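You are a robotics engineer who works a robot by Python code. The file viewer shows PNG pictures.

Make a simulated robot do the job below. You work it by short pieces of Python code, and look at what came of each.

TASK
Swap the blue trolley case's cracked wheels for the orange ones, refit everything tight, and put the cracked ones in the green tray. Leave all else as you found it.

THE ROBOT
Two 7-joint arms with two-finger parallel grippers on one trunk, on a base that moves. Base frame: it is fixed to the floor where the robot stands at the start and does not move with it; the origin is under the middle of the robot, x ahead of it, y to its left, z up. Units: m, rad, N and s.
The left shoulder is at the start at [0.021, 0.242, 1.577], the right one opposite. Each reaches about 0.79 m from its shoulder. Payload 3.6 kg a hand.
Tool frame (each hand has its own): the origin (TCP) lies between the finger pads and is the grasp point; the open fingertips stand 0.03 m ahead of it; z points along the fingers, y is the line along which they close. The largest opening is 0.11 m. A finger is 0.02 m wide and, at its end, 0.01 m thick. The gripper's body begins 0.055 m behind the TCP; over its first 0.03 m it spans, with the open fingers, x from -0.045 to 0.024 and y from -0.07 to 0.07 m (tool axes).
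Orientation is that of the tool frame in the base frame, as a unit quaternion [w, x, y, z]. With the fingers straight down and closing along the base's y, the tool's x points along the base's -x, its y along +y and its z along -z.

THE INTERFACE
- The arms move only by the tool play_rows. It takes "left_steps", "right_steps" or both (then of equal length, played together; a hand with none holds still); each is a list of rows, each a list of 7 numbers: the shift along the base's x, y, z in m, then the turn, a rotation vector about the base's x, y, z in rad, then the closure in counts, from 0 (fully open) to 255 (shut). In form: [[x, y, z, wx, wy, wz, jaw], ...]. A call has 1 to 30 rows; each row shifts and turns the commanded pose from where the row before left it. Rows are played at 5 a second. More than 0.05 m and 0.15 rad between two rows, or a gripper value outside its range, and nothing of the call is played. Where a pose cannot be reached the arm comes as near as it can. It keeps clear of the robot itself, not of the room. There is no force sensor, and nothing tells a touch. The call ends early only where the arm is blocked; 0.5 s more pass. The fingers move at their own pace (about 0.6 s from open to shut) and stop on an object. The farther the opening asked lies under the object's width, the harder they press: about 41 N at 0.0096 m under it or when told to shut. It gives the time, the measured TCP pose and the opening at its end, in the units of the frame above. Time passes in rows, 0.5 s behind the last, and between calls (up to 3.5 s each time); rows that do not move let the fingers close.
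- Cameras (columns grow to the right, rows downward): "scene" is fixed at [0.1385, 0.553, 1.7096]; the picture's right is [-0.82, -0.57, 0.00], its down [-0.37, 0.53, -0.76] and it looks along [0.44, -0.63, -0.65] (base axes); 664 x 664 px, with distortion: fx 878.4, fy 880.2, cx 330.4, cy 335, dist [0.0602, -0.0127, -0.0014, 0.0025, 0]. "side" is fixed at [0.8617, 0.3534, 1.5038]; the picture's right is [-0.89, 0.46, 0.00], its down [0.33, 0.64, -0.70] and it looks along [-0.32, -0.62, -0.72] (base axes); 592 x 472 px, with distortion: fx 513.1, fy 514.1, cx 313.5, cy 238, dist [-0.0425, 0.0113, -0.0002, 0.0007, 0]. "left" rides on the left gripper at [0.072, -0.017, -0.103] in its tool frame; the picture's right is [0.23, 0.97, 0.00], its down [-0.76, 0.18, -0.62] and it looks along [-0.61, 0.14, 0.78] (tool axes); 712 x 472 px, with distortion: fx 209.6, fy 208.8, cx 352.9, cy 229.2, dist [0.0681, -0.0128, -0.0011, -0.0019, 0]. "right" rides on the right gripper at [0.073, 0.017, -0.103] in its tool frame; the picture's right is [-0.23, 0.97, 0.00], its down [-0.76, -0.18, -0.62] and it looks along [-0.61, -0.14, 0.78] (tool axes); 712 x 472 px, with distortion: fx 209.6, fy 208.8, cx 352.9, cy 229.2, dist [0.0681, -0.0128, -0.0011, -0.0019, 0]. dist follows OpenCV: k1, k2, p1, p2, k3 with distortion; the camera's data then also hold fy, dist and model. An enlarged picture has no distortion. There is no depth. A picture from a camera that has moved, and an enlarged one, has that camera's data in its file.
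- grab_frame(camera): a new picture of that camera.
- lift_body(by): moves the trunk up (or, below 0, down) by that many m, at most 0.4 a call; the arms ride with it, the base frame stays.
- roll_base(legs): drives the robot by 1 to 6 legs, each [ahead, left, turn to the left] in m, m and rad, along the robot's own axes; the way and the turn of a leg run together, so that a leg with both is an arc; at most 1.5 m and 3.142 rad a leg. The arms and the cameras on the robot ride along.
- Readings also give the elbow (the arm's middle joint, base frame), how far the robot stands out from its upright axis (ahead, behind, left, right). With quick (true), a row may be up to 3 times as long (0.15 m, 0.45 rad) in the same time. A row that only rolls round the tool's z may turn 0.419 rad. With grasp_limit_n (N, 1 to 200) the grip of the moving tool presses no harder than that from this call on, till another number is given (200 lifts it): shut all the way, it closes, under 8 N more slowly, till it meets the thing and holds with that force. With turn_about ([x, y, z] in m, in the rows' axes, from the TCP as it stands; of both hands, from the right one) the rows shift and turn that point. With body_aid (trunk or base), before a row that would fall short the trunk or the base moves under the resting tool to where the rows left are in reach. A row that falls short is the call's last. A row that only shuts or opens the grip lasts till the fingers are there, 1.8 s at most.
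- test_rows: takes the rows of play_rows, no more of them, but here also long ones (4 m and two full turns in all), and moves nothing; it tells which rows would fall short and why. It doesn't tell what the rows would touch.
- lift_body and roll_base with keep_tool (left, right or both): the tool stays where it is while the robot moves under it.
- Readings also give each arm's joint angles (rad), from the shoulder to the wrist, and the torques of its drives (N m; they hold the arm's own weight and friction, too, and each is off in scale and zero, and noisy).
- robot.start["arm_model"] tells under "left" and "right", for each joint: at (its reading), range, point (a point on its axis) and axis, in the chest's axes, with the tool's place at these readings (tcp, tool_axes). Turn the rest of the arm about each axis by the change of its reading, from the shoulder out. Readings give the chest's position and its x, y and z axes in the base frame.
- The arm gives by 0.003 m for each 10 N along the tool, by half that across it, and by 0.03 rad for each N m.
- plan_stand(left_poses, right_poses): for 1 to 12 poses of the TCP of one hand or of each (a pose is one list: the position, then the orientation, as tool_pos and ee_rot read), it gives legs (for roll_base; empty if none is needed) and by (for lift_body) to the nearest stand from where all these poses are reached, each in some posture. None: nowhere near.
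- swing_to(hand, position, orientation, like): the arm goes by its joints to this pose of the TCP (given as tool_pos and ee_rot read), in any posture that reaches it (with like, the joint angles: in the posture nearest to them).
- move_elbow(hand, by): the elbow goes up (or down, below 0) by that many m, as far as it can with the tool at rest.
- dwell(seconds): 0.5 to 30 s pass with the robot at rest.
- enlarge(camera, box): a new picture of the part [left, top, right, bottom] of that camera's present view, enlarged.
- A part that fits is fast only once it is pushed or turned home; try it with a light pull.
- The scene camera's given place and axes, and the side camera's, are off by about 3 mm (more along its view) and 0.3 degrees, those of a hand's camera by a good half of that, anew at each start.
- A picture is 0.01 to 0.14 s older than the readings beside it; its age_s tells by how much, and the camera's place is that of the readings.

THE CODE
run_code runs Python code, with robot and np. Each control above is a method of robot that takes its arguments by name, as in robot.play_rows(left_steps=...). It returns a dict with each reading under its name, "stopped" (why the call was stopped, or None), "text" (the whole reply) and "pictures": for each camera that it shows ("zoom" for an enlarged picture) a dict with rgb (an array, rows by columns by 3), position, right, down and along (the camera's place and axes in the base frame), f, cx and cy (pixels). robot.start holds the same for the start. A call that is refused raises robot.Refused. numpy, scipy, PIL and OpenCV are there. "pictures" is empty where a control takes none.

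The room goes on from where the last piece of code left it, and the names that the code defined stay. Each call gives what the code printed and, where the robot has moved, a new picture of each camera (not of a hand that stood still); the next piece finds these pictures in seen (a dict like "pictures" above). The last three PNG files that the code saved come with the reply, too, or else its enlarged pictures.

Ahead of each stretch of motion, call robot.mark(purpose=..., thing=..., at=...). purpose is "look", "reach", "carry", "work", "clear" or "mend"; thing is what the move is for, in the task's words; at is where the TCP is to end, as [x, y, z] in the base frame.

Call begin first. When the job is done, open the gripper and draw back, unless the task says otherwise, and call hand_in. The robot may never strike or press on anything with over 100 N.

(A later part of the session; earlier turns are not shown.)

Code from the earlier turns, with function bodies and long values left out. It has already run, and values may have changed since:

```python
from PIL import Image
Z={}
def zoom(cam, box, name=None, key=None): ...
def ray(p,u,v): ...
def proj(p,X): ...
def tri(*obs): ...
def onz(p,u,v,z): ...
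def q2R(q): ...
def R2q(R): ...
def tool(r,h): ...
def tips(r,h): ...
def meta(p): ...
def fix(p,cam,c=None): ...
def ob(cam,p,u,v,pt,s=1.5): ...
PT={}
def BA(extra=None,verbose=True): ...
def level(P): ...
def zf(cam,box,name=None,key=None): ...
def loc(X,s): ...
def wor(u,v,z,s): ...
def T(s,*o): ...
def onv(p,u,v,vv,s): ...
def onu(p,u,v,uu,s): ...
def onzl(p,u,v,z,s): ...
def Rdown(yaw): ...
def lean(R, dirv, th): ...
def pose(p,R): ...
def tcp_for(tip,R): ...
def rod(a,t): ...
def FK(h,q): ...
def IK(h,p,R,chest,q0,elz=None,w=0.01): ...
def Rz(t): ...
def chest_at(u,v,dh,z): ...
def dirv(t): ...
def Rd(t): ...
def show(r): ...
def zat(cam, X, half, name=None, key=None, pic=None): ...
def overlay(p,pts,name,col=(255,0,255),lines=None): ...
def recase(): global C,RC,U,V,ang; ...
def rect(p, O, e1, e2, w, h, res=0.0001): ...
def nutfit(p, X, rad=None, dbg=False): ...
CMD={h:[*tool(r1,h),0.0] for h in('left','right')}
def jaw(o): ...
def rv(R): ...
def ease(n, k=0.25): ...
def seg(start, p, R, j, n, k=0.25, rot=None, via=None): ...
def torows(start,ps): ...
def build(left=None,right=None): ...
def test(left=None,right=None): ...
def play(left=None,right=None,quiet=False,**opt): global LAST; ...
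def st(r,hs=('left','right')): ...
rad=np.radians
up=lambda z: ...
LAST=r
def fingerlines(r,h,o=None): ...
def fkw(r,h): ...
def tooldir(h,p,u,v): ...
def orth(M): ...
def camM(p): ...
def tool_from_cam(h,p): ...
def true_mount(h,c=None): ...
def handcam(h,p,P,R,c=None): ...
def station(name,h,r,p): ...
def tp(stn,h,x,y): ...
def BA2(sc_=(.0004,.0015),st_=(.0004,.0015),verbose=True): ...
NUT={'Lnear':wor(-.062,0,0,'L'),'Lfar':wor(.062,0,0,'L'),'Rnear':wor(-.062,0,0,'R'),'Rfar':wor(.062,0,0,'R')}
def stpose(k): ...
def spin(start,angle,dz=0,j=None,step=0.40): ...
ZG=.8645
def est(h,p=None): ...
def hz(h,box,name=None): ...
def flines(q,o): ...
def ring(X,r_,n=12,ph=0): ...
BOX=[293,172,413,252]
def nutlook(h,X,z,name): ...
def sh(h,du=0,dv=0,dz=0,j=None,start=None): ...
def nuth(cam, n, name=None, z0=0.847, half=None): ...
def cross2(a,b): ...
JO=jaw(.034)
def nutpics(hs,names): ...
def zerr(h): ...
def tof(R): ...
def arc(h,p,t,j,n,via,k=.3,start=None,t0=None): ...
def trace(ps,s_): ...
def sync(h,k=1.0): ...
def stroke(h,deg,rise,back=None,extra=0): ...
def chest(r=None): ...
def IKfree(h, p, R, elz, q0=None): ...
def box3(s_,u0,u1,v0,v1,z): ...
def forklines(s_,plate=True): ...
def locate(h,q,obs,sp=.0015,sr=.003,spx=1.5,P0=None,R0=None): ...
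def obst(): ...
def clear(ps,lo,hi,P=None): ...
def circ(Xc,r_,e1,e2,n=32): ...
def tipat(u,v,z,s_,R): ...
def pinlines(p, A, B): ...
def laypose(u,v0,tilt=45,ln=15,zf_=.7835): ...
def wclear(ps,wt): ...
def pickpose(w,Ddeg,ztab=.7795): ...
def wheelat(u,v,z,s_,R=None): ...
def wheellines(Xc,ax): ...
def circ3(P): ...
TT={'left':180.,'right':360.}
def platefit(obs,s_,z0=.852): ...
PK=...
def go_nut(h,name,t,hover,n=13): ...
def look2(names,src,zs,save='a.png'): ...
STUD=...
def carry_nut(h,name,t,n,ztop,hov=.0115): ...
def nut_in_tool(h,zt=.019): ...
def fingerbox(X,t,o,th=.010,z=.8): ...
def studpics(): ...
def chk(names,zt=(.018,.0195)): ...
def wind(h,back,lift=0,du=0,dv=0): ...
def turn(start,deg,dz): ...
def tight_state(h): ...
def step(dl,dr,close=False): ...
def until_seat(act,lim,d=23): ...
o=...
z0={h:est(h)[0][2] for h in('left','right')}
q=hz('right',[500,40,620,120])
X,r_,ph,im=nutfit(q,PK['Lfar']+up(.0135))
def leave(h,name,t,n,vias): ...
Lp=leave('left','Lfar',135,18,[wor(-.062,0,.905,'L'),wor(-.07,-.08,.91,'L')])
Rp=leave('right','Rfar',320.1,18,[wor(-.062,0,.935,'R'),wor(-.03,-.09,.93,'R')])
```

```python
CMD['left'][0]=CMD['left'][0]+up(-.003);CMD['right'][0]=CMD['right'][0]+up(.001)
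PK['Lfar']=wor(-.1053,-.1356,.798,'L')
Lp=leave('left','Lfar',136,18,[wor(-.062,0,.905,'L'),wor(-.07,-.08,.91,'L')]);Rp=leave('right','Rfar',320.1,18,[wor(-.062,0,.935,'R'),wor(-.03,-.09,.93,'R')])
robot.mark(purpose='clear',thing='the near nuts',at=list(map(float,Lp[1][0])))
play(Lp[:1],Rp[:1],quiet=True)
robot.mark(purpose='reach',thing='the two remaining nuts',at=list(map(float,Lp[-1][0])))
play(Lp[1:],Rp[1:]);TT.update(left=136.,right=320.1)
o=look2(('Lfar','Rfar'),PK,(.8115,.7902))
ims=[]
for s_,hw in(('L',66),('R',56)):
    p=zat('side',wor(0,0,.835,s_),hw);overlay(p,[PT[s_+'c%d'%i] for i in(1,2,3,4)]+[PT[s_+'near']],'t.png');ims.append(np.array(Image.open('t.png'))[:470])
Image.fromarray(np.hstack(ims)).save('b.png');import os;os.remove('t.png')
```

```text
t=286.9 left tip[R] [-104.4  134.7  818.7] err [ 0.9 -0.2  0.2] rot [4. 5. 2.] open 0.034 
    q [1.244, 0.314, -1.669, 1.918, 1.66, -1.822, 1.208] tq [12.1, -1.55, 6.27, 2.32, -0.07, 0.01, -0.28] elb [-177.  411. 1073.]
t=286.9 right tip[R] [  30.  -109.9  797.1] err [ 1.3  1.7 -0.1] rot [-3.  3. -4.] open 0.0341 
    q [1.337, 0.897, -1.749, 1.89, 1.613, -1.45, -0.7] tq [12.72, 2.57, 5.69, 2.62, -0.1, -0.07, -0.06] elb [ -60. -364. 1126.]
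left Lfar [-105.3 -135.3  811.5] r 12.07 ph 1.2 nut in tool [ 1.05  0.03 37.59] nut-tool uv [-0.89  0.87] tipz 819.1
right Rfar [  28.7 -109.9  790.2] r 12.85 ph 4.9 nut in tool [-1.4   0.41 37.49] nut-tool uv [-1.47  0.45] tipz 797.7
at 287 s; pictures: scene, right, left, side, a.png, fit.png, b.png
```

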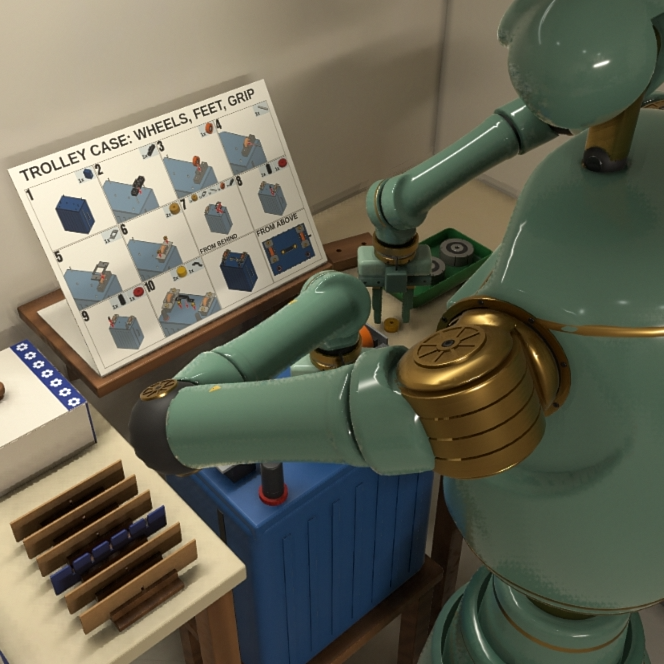

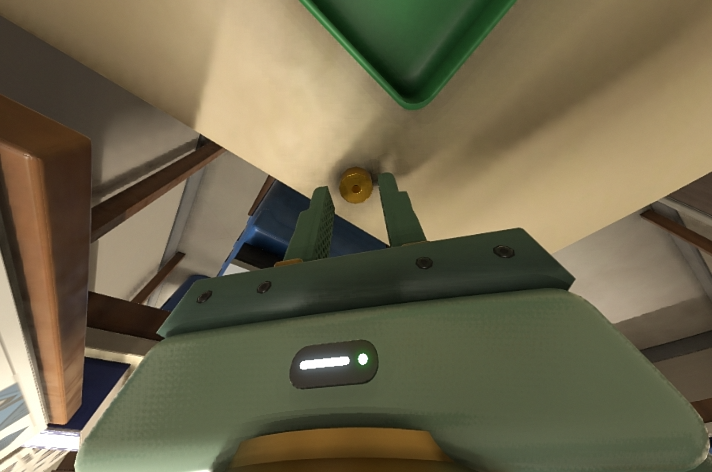

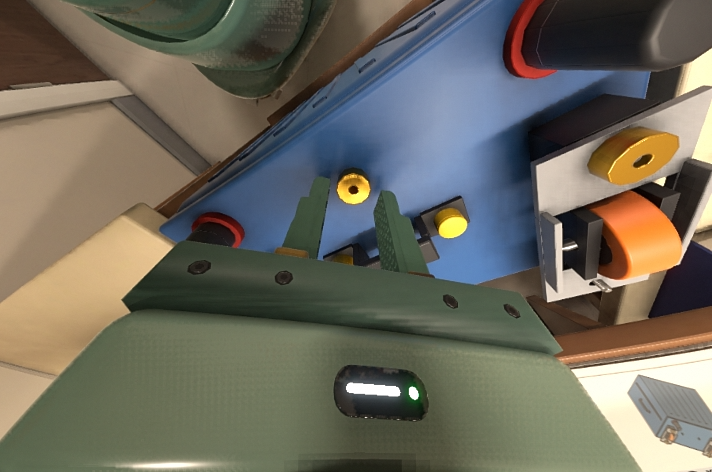

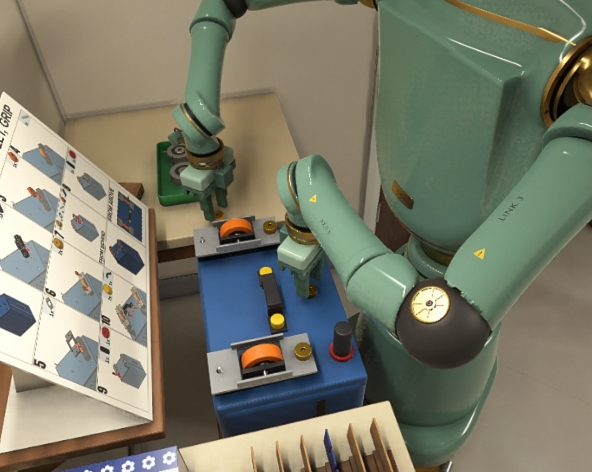

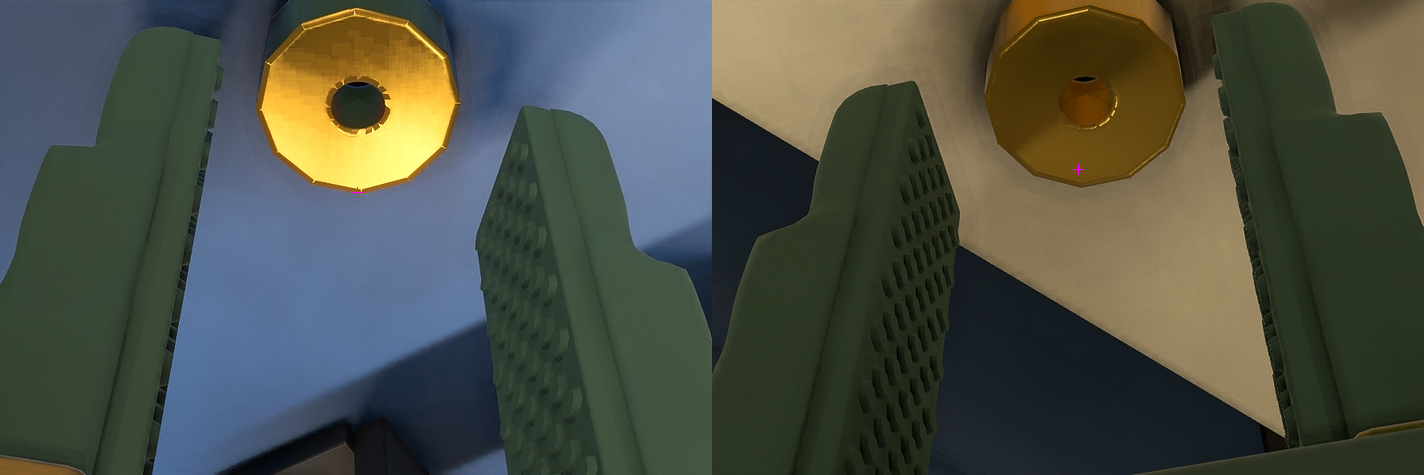

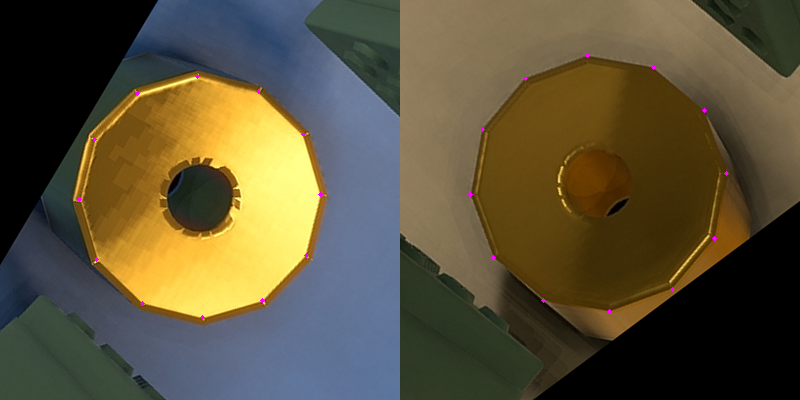

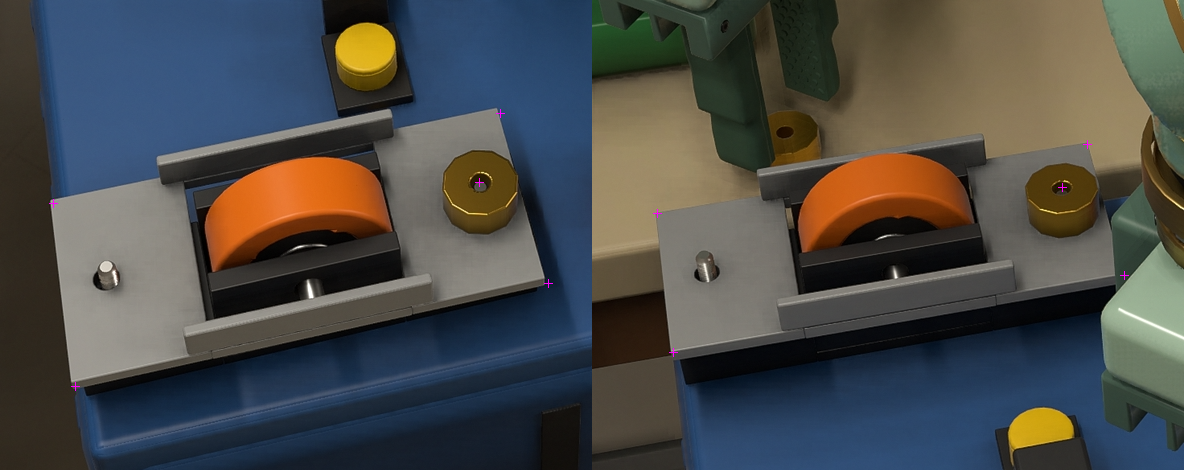

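```python
a=sh('left',-.7,.6,-18.8);b=sh('right',-1.2,.1,-18.5)
play(seg(CMD['left'],*a,4),seg(CMD['right'],*b,4))
o=look2(('Lfar','Rfar'),PK,(.8115,.7902))
```

```text
t=288.4 left tip[L] [-104.8 -134.5  799.8] err [1.3 0.4 0.1] rot [3. 3. 2.] open 0.034 
    q [1.203, 0.318, -1.681, 1.888, 1.6, -1.792, 1.171] tq [11.24, -1.44, 5.9, 2.54, -0.03, -0.02, -0.26] elb [-186.  411. 1060.]
t=288.4 right tip[R] [  28.3 -110.2  780.2] err [0.6 1.3 1.5] rot [-3. -3. -3.] open 0.0341 
    q [1.297, 0.883, -1.751, 1.859, 1.562, -1.41, -0.719] tq [10.36, 1.38, 4.36, 2.79, 0.36, 0.01, -0.2] elb [ -64. -360. 1119.]
left Lfar [-104.4 -135.1  811.5] r 12.71 ph 0.9 nut in tool [-0.71 -0.   18.29] nut-tool uv [ 0.46 -0.44] tipz 799.8
right Rfar [  28.3 -110.2  790.2] r 12.85 ph 4.6 nut in tool [-0.85 -0.09 20.01] nut-tool uv [-0.53  0.56] tipz 780.2
at 288 s; pictures: scene, right, left, side, a.png, fit.png
```

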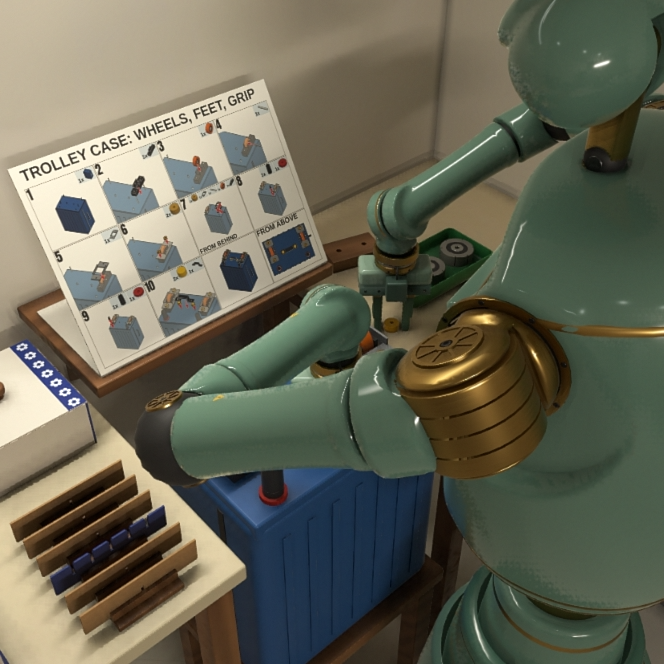

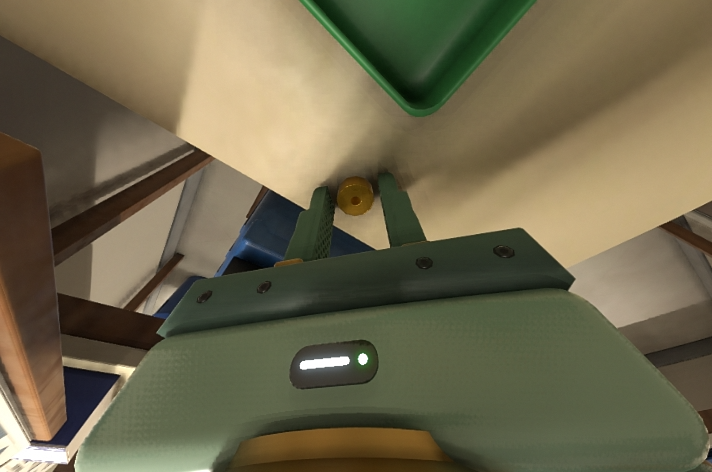

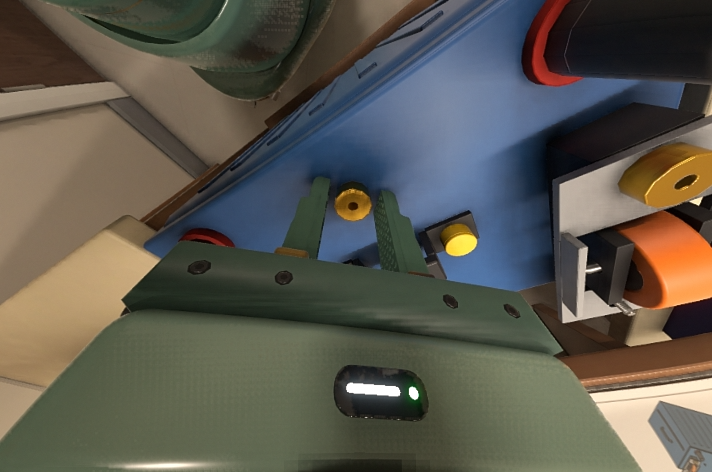

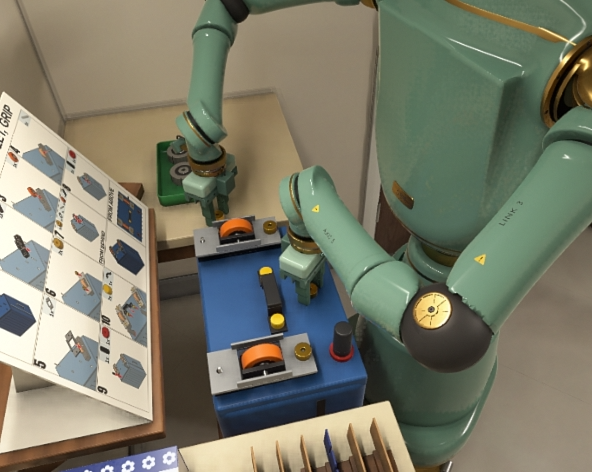

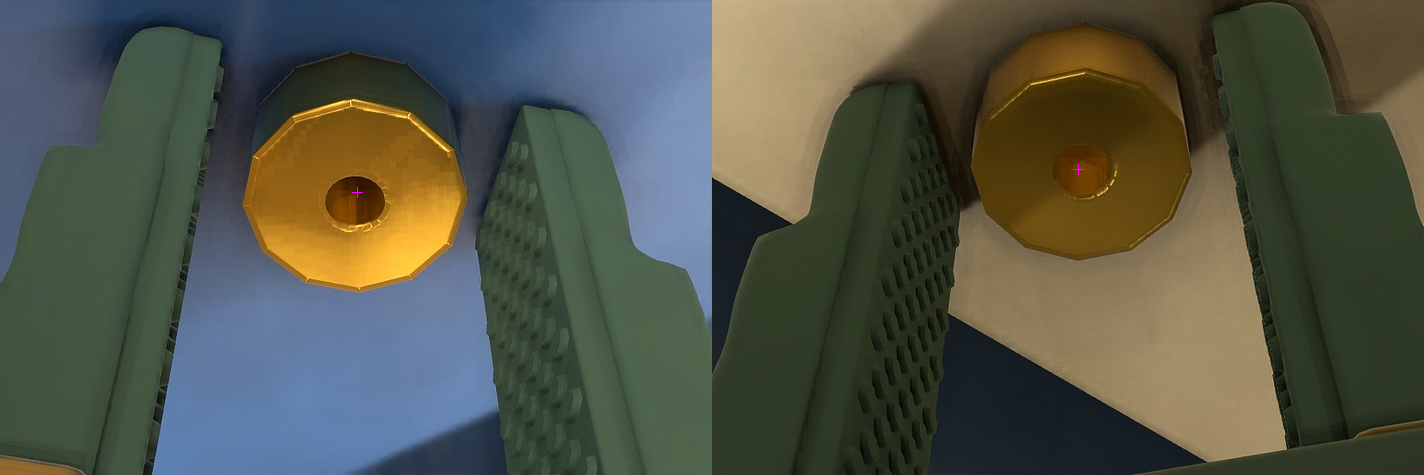

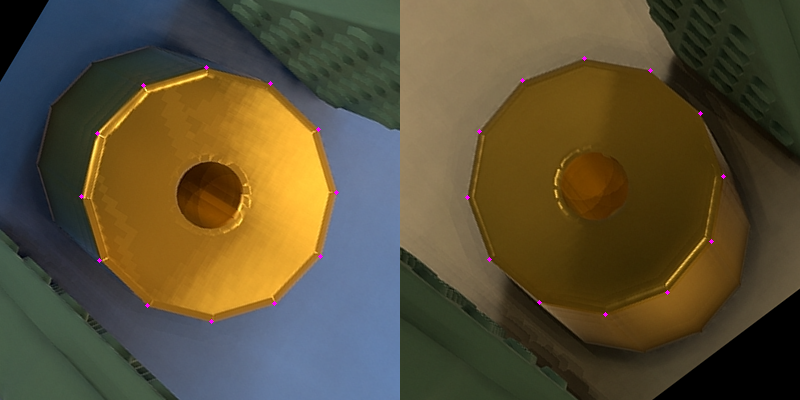

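```python
a=sh('left',.4,-.4,.3);b=sh('right',-.4,.4,1.6)
play([a,a,(a[0],a[1],255),(a[0],a[1],255)],[b,b,(b[0],b[1],255),(b[0],b[1],255)],grasp_limit_n=200)
n0={h:nut_in_tool(h,.0185)[:3] for h in('left','right')};print(n0)
assert all(.022<LAST[h+'_opening']<.026 for h in n0)
robot.mark(purpose='carry',thing='nuts to the far studs',at=list(map(float,STUD['Lfar']+up(.04))))
play(seg(CMD['left'],*sh('left',dz=54),11),seg(CMD['right'],*sh('right',dz=74),11))
print({h:nut_in_tool(h,.0185)[:3] for h in('left','right')})
tl=wor(.0619,.0002,.8515+.03,'L');tr=wor(.0615,0,.8515+.03,'R')
Lp=arc('left',tl,263,255,20,[wor(.02,-.125,.888,'L'),wor(.066,-.07,.888,'L')],k=.2);Rp=arc('right',tr,447,255,20,[wor(.06,-.075,.886,'R')],k=.2)
trace(Lp,'L');trace(Rp,'R');print(clear(Lp,[-.013,-.027,-.05],[.013,.027,.033]),clear(Rp,[-.013,-.027,-.05],[.013,.027,.033]));test(Lp,Rp)
Image.fromarray(np.hstack([hz(h,BOX)['rgb'] for h in n0])).save('a.png')
```

```text
t=289.6 left tip[L] [-105.8 -135.2  799.9] err [-0.1  0.1 -0.1] rot [3. 3. 2.] open 0.0238 
    q [1.204, 0.314, -1.681, 1.888, 1.602, -1.792, 1.173] tq [11.6, -1.84, 6.06, 2.28, 0.0, -0.03, -0.24] elb [-182.  409. 1061.]
t=289.6 right tip[R] [  28.3 -110.6  780.6] err [1.1 0.5 0.3] rot [-4. -1.  0.] open 0.0242 
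    q [1.299, 0.881, -1.751, 1.859, 1.567, -1.414, -0.717] tq [12.21, 1.91, 5.47, 2.31, 0.03, -0.11, -0.13] elb [ -66. -358. 1119.]
{'left': (array([ 0.48, -0.04, 18.5 ]), np.float64(12.37), np.float64(1.6)), 'right': (array([ 1.01, -0.1 , 18.5 ]), np.float64(12.44), np.float64(4.8))}
t=292.1 left tip[R] [-103.7  134.9  854.3] err [ 1.8 -0.2  0.3] rot [3. 3. 2.] open 0.0238 
    q [1.337, 0.319, -1.662, 1.983, 1.766, -1.855, 1.265] tq [12.34, -2.06, 6.41, 1.64, 0.07, -0.07, -0.21] elb [-170.  415. 1098.]
t=292.1 right tip[R] [  28.9 -109.8  855. ] err [1.6 1.4 0.7] rot [-5. -3.  0.] open 0.0242 
    q [1.452, 0.948, -1.719, 2.0, 1.754, -1.578, -0.637] tq [12.45, 1.35, 6.05, 1.51, 0.04, -0.1, -0.12] elb [ -63. -372. 1154.]
{'left': (array([-0.09,  0.08, 18.5 ]), np.float64(11.86), np.float64(0.5)), 'right': (array([ 0.99, -0.1 , 18.5 ]), np.float64(12.43), np.float64(5.1))}
[ -97 -135  854] [ -86 -133  855] [ -71 -131  855] [ -54 -128  856] [ -37 -123  856] [ -21 -118  856] [  -7 -112  857] [   5 -105  857] [ 17 -98 857] [ 27 -90 857] [ 35 -81 857] [ 43 -72 856] [ 49 -63 856] [ 54 -52 855] [ 58 -42 855] [ 60 -30 854] [ 62 -20 853] [ 62 -11 853] [ 62  -5 852] [ 62   0 852] 
[  29 -109  854] [  31 -107  854] [  33 -104  855] [ 36 -99 855] [ 40 -94 855] [ 43 -89 855] [ 45 -83 855] [ 48 -78 855] [ 50 -72 855] [ 52 -65 854] [ 54 -59 854] [ 56 -52 854] [ 57 -45 854] [ 58 -37 853] [ 60 -30 853] [ 60 -22 853] [ 61 -14 852] [ 61  -8 852] [ 61  -3 852] [ 61   0 852] 
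[28, 22, 21, 21, 21, 22, 23, 29, 37, 41, 33, 25, 18, 13, 9, 6, 4, 4, 5, 5] [61, 58, 54, 50, 46, 42, 38, 33, 29, 24, 19, 14, 10, 7, 5, 3, 3, 4, 5, 5]
left_steps 20 max step 0.0176 0.129
right_steps 20 max step 0.008 0.129
every row is in reach
at 292 s; pictures: scene, right, left, side, a.png
```

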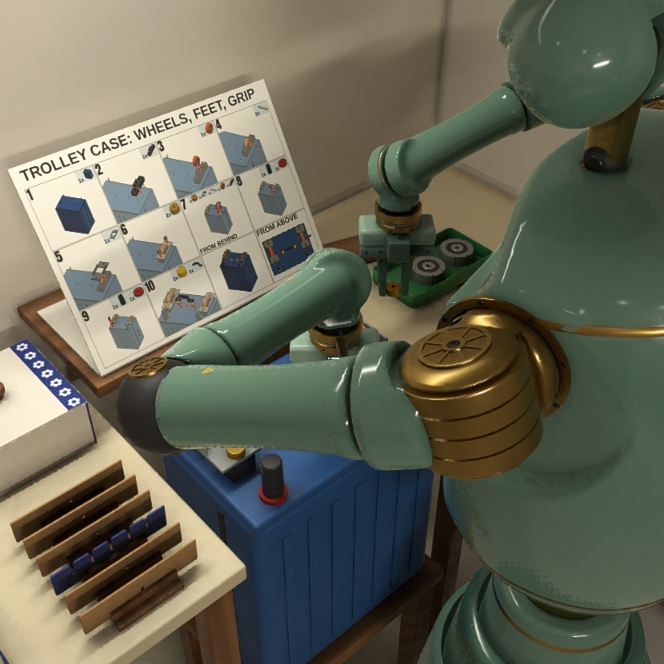

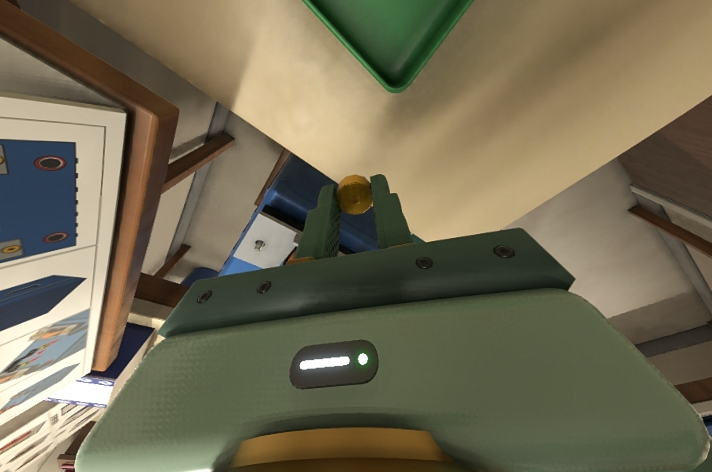

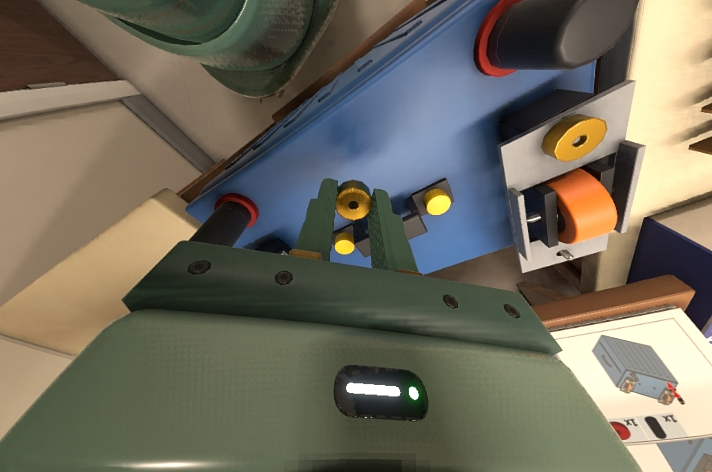

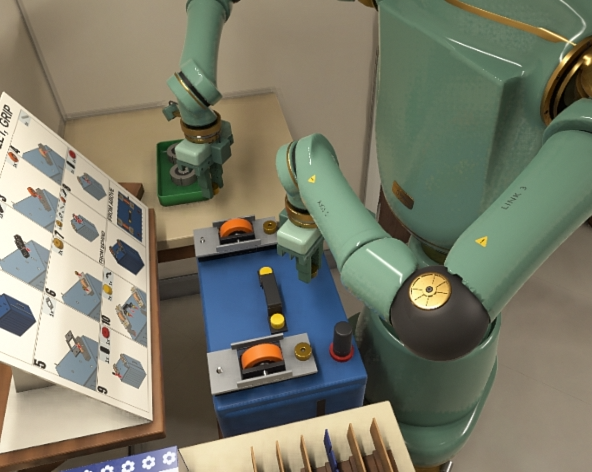

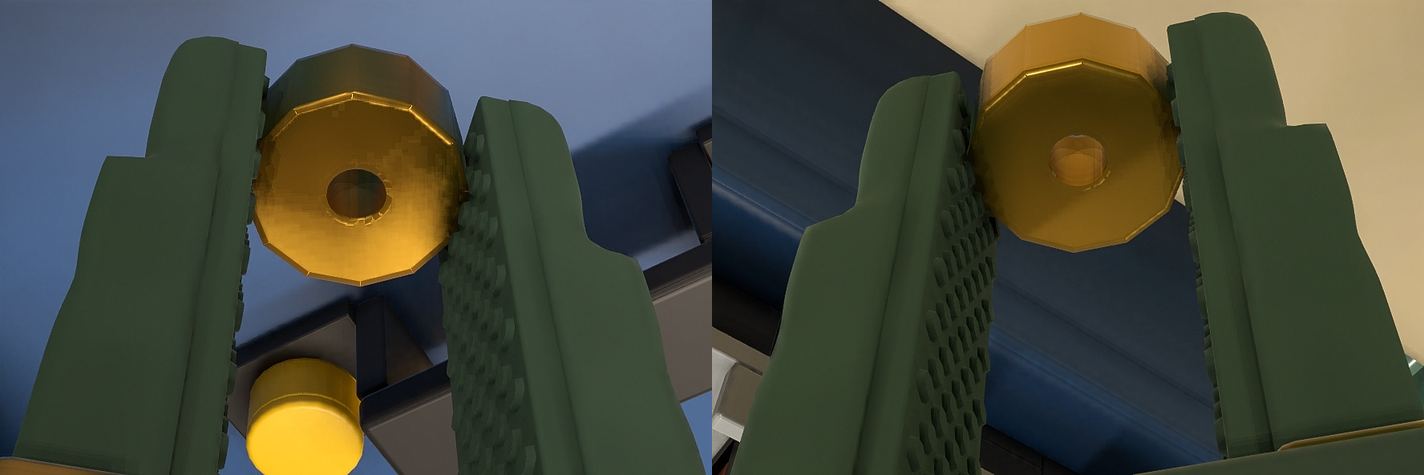

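```python
tl=wor(.0615,.0002,.8525+.03,'L');tr=wor(.0615,-.0003,.8525+.03,'R')
Lp=arc('left',tl,263,255,20,[wor(.02,-.125,.89,'L'),wor(.072,-.06,.89,'L')],k=.2);Rp=arc('right',tr,447,255,20,[wor(.068,-.06,.89,'R')],k=.2)
print(clear(Lp,[-.013,-.027,-.05],[.013,.027,.033]),clear(Rp,[-.013,-.027,-.05],[.013,.027,.033]))
play(Lp,Rp);TT.update(left=263.,right=447.)
for h,zt in(('left',.018),('right',.0198)):
    n,r_,ph,q,im=nut_in_tool(h,zt);print(h,n,r_,ph,(loc(q['P']+q['R']@(n/1000),h[0].upper())*1000).round(1))
studpics()
Image.fromarray(np.hstack([zat('side',STUD[n]+up(.012),25,key='s'+n)['rgb'] for n in('Lfar','Rfar')])).save('b.png')
Image.fromarray(np.hstack([zat('scene',STUD[n]+up(.012),25,key='c'+n)['rgb'] for n in('Lfar','Rfar')])).save('c.png')
print([Z[k]['rgb'].shape for k in('sLfar','sRfar','cLfar','cRfar')])
```

```text
[28, 22, 21, 22, 22, 23, 24, 31, 40, 38, 30, 23, 17, 13, 10, 7, 6, 6, 6, 6] [60, 57, 52, 47, 41, 36, 32, 28, 24, 20, 16, 13, 10, 8, 6, 5, 5, 6, 6, 6]
t=296.6 left tip[L] [ 62.5  -0.7 852.6] err [ 0.9 -0.8  0.1] rot [-4. -2. -3.] open 0.0238 
    q [1.464, 0.393, -1.641, 1.342, 1.887, -1.634, 2.669] tq [16.78, -0.54, 6.87, 0.21, 0.07, -0.11, -0.27] elb [-168.  438. 1136.]
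t=296.6 right tip[R] [ 63.1   0.4 851.9] err [ 1.6  0.7 -0.6] rot [ 0. -0. -7.] open 0.0242 
    q [1.372, 0.586, -1.56, 1.696, 1.808, -1.726, -2.756] tq [14.86, 0.98, 6.46, 2.34, -0.03, -0.01, -0.04] elb [ -20. -269. 1120.]
left [ 1.31  1.31 18.  ] 12.98 1.9 [ 61.   -1.6 864.4]
right [ 0.06 -0.37 19.8 ] 12.43 11.3 [ 62.8   0.7 862.2]
[(476, 592, 3), (476, 592, 3), (664, 664, 3), (664, 664, 3)]
at 297 s; pictures: scene, right, left, side, a.png, b.png, c.png
```

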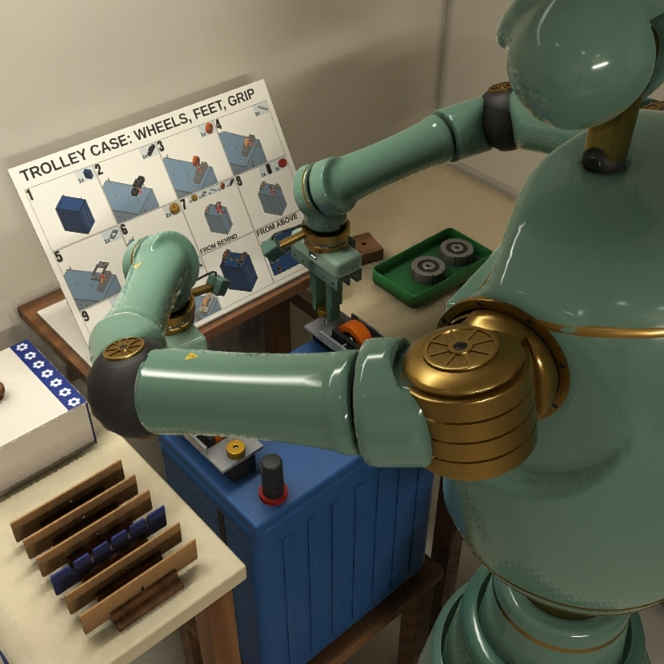

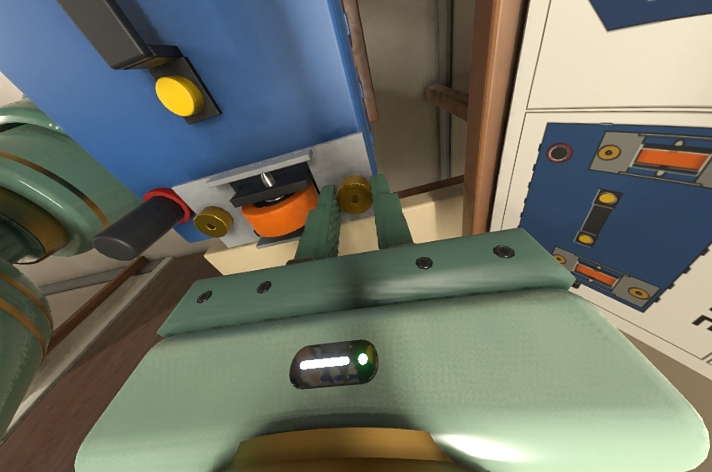

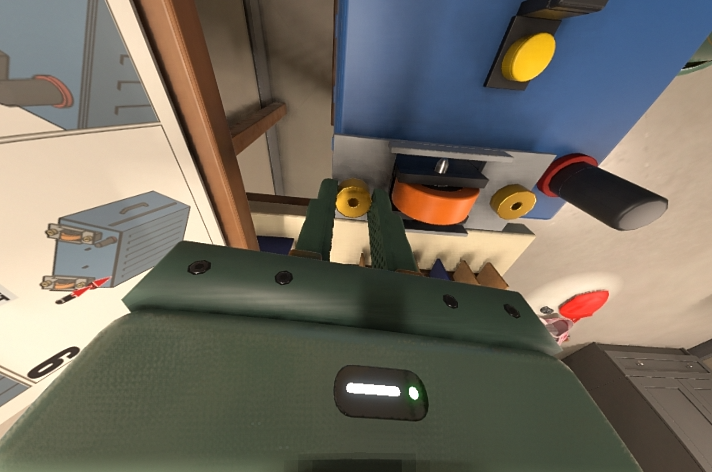

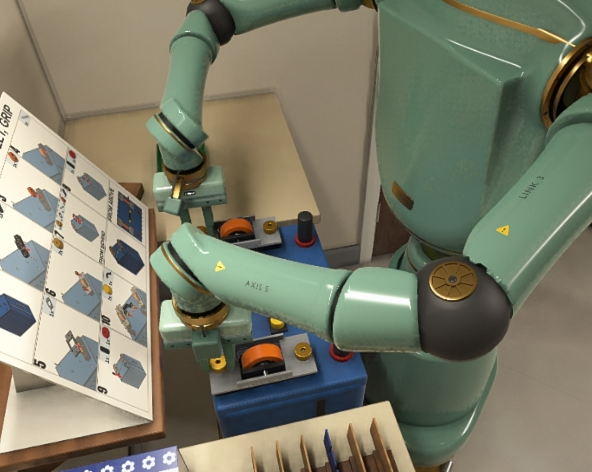

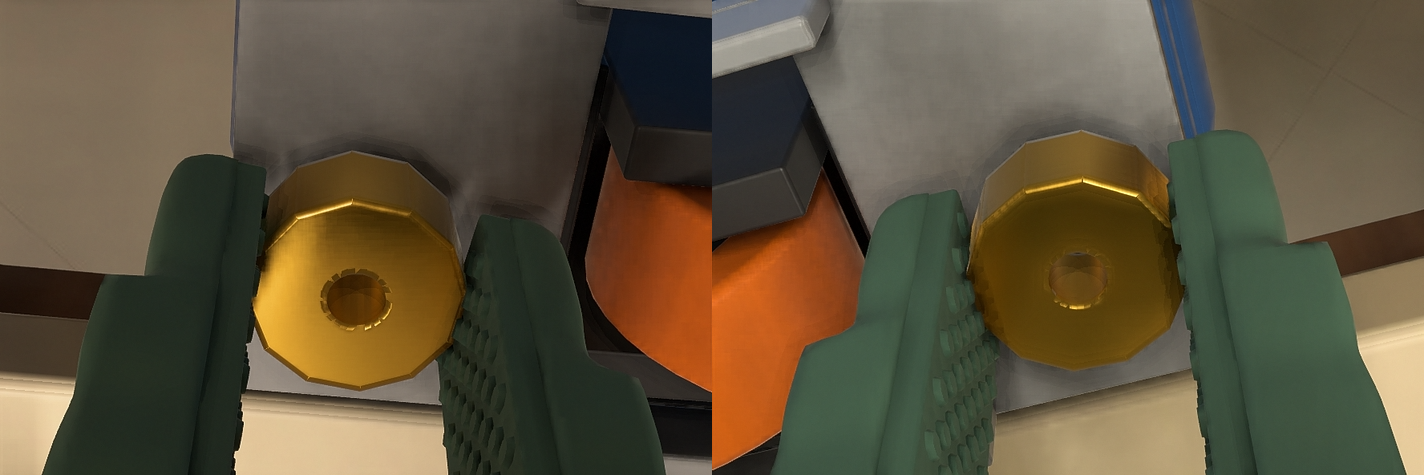

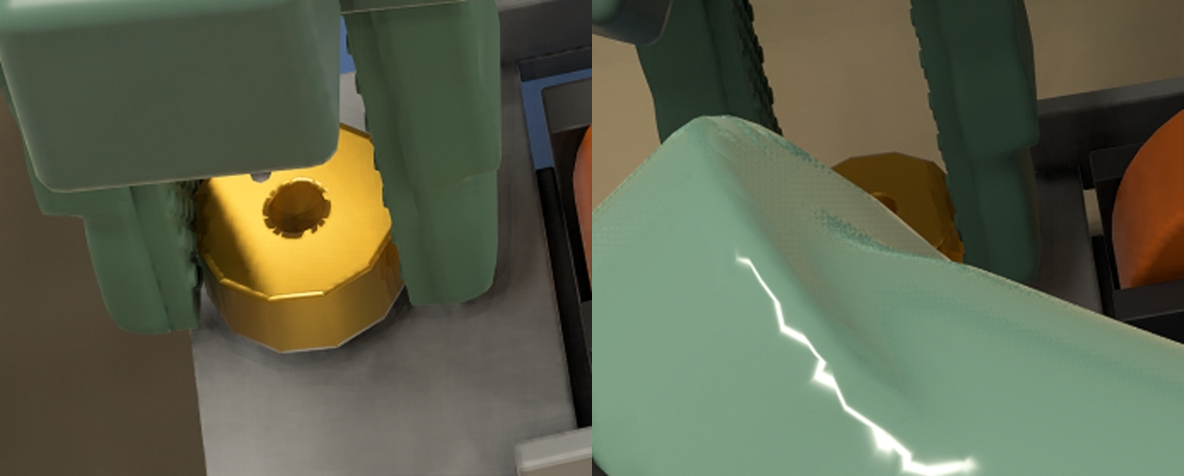

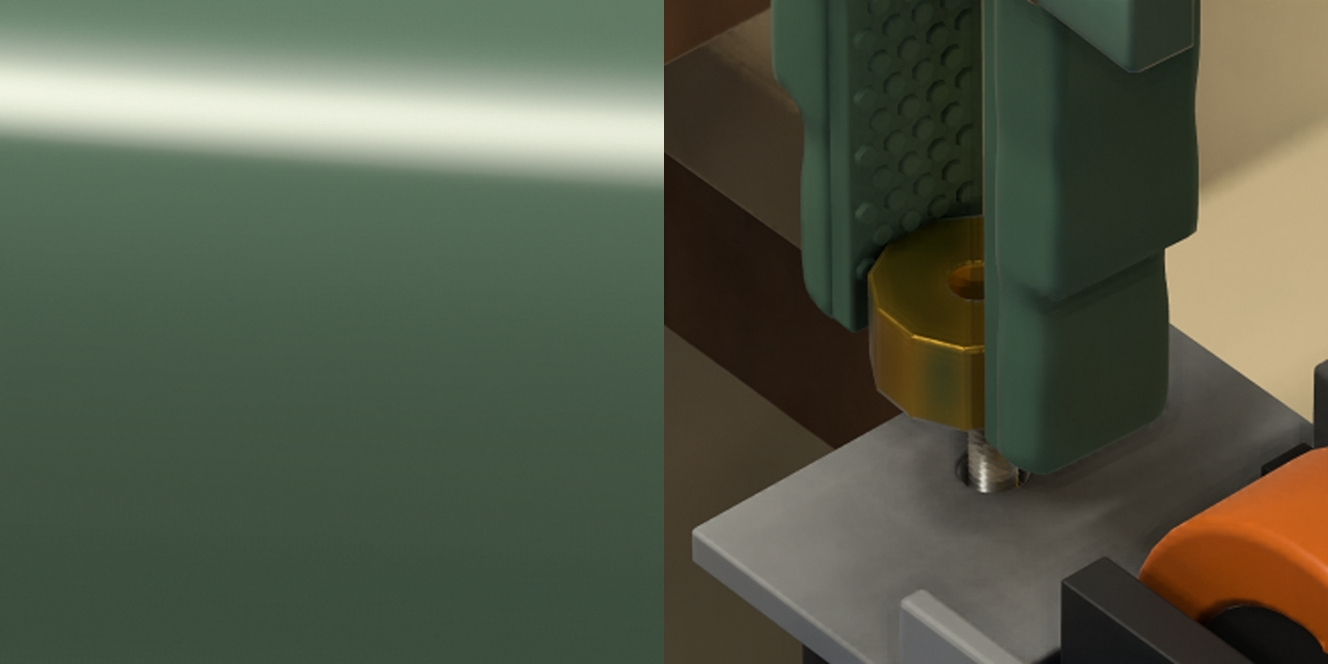

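```python
qL=hz('left',[293,152,413,232]);qR=hz('right',[293,152,413,232])
print('L',T('L',(Z['sLfar'],297,208),(qL,356,300)))
for z in(.860,.861,.862,.863): print(z,onzl(Z['sLfar'],297,208,z,'L'),onzl(qL,356,300,z,'L'),'|',onzl(Z['cRfar'],314,280,z,'R'),onzl(qR,366,281,z,'R'),onzl(Z['sRfar'],285,206,z,'R'))
print('R',T('R',(Z['cRfar'],314,280),(qR,366,281)))
X,r_,ph,im=nutfit(Z['sLfar'],wor(.062,0,.862,'L'));print((loc(X,'L')*1000).round(1),r_,ph)
X2,r_,ph,im2=nutfit(Z['cRfar'],wor(.0625,.001,.862,'R'),rad=12.75);print((loc(X2,'R')*1000).round(1),r_,ph)
Image.fromarray(np.hstack([im,im2])).save('fit.png')
overlay(Z['cRfar'],[STUD['Rfar']+up(k*.001) for k in(-10,-5,0,10,20)],'a.png')
overlay(Z['sLfar'],[STUD['Lfar']+up(k*.001) for k in(0,10,20)],'b.png')
```

```text
L (array([ 61.9,   0.3, 859.7]), [0.45, 0.45])
0.86 [ 61.4   0.4 860. ] [ 62.4   0.2 860. ] | [ 64.7   0.6 860. ] [ 62.6  -0.5 860. ] [ 63.   -0.6 860. ]
0.861 [ 61.4   1.  861. ] [ 62.4  -0.4 861. ] | [ 63.8   1.4 861. ] [ 62.8   0.1 861. ] [ 62.9   0.5 861. ]
0.862 [ 61.3   1.7 862. ] [ 62.5  -1.  862. ] | [ 62.8   2.2 862. ] [ 62.9   0.6 862. ] [ 62.9   1.5 862. ]
0.863 [ 61.2   2.3 863. ] [ 62.5  -1.6 863. ] | [ 61.9   3.  863. ] [ 63.1   1.2 863. ] [ 62.8   2.6 863. ]
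R (array([ 63.1,   1.3, 861.9]), [0.66, 0.66])
[ 61.8   1.7 862. ] 12.33 7.9
[ 62.8   2.4 862. ] 12.75 11.6
at 297 s; pictures: fit.png, a.png, b.png
```

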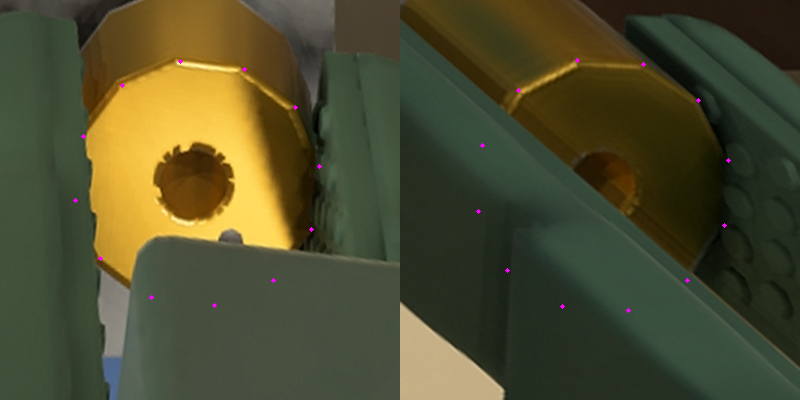

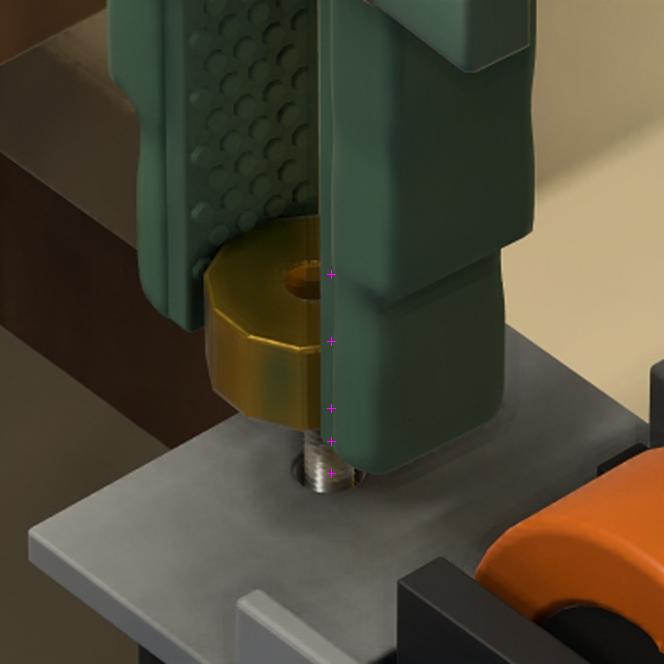

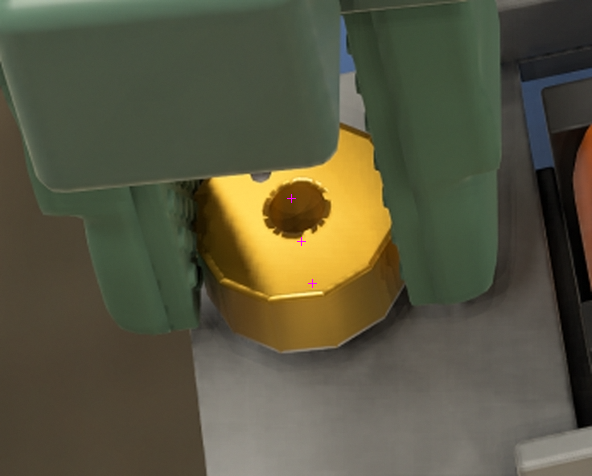

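```python
robot.mark(purpose='carry',thing='nuts onto the far studs',at=list(map(float,NUT['Lfar']+up(ZG+.004))))
a1=sh('left',.1,0,-2.5);b1=sh('right',-.9,-1.1,-4)
a2=sh('left',dz=-9,start=a1);b2=sh('right',dz=-9.5,start=b1)
play([sh('left',.1,0,-1),a1]+seg(a1,*a2,5),[sh('right',-.9,-1.1,-1.5),b1]+seg(b1,*b2,5))
chk(('Lfar','Rfar'),(.0215,.0198))
```

```text
t=298.1 left tip[L] [ 62.1   0.3 841.6] err [0.5 0.3 0.6] rot [-4.  1. -3.] open 0.0238 
    q [1.443, 0.384, -1.641, 1.321, 1.864, -1.614, 2.649] tq [14.6, -1.13, 5.73, 0.1, -0.22, 0.13, -0.2] elb [-167.  434. 1129.]
t=298.1 right tip[R] [ 62.1   0.5 839.7] err [1.4 1.8 0.7] rot [ 0. -3. -7.] open 0.0242 
    q [1.344, 0.586, -1.562, 1.686, 1.772, -1.703, -2.77] tq [13.93, 0.65, 6.32, 3.2, 0.5, 0.12, -0.17] elb [ -23. -271. 1112.]
left in tool [-0.1  -0.08 21.5 ] 11.94 8.5 nut [ 61.7   0.  850.1]
right in tool [ 0.25 -0.42 19.8 ] 12.38 12.0 nut [ 61.8   0.6 849.6]
at 298 s; pictures: scene, right, left, side, a.png, b.png
```

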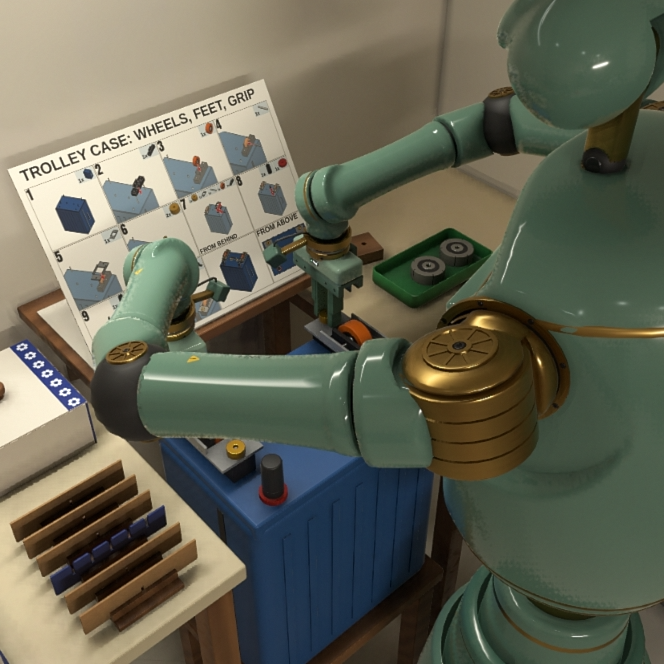

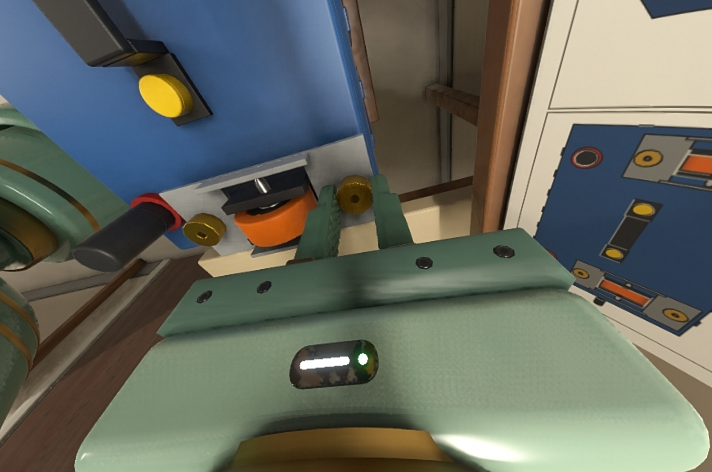

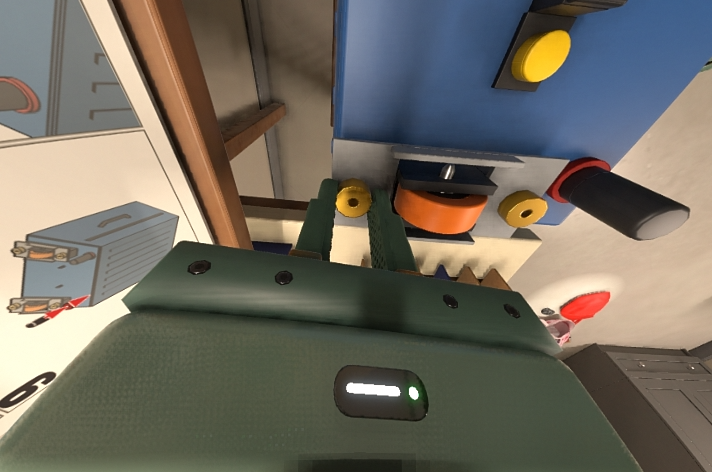

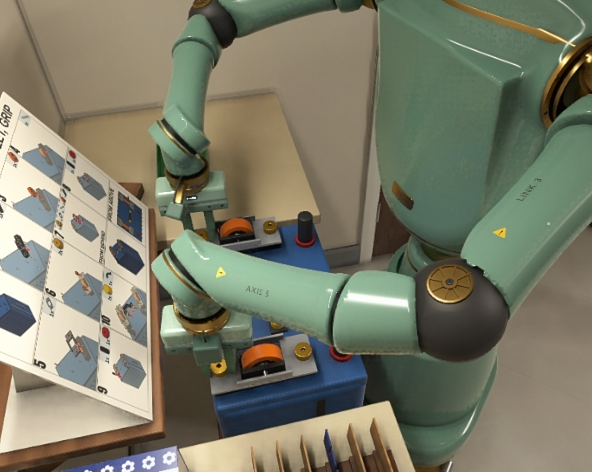

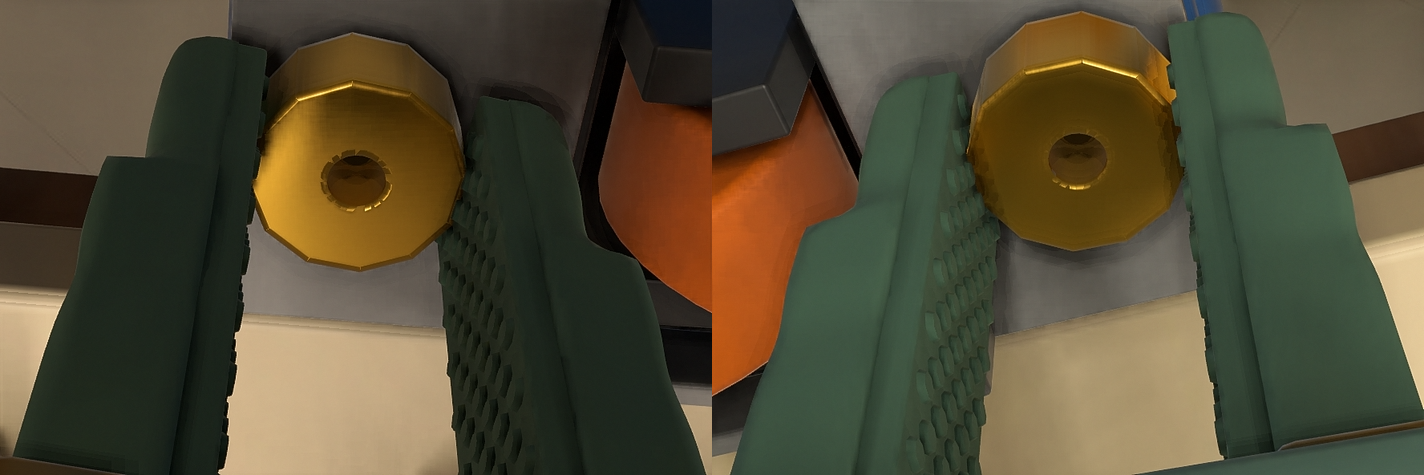

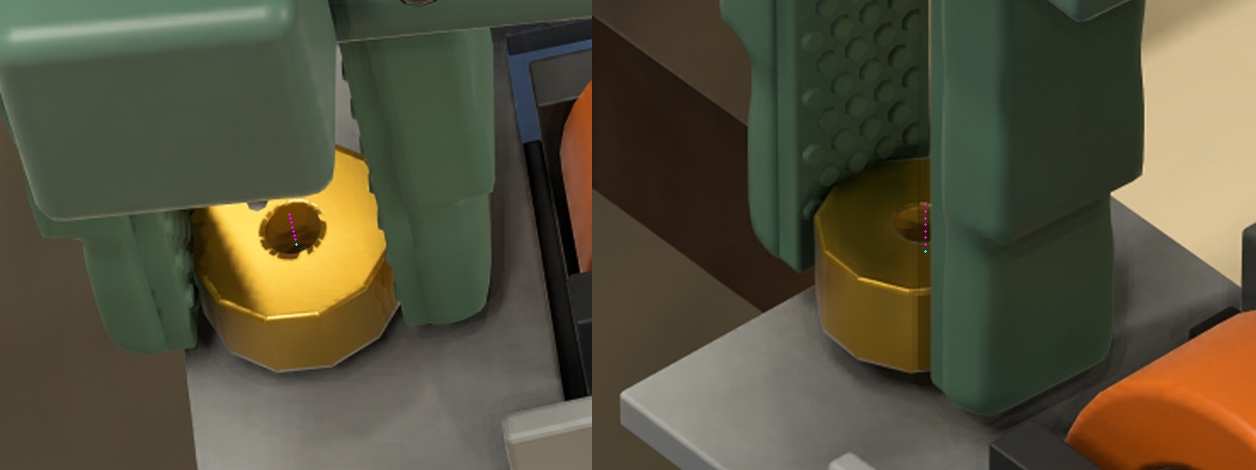

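```python
Lp=spin(CMD['left'],rad(-320),-.0010,step=.41);Rp=spin(CMD['right'],rad(-320),-.0010,step=.41)
t=test(Lp,Rp)
robot.mark(purpose='work',thing='screw on the far nuts',at=list(map(float,Lp[-1][0])))
if 'every row' in t['text']:
    play(Lp,Rp);TT['left']-=320;TT['right']-=320
    chk(('Lfar','Rfar'),(.0215,.0198));print([LAST[h+" joints allow a turn about the tool's z of"] for h in('left','right')])
```

```text
left_steps 14 max step 0.0001 0.399
right_steps 14 max step 0.0001 0.399
every row is in reach
t=301.4 left tip[L] [ 61.8   0.3 841. ] err [0.2 0.2 1. ] rot [-3. -1. -5.] open 0.0238 
    q [1.192, 0.351, -1.236, 1.314, 1.702, -1.923, -2.883] tq [14.28, -1.02, 5.59, 1.24, -0.24, 0.07, -0.31] elb [-185.  418. 1073.]
t=301.4 right tip[R] [ 62.9  -0.9 838.9] err [2.2 0.5 0.9] rot [-1. -4. -7.] open 0.0242 
    q [1.665, 0.518, -2.018, 1.674, 1.852, -1.312, 2.723] tq [14.28, 0.01, 5.8, 1.3, 0.37, -0.09, -0.1] elb [  -4. -253. 1189.]
left in tool [-0.46 -0.02 21.5 ] 12.33 17.8 nut [ 61.7   0.5 849.7]
right in tool [ 0.37 -0.28 19.8 ] 12.59 21.7 nut [ 62.1  -0.8 848.9]
[[0.0, -5.934], [0.524, -5.76]]
at 301 s; pictures: scene, right, left, side, a.png, b.png
```

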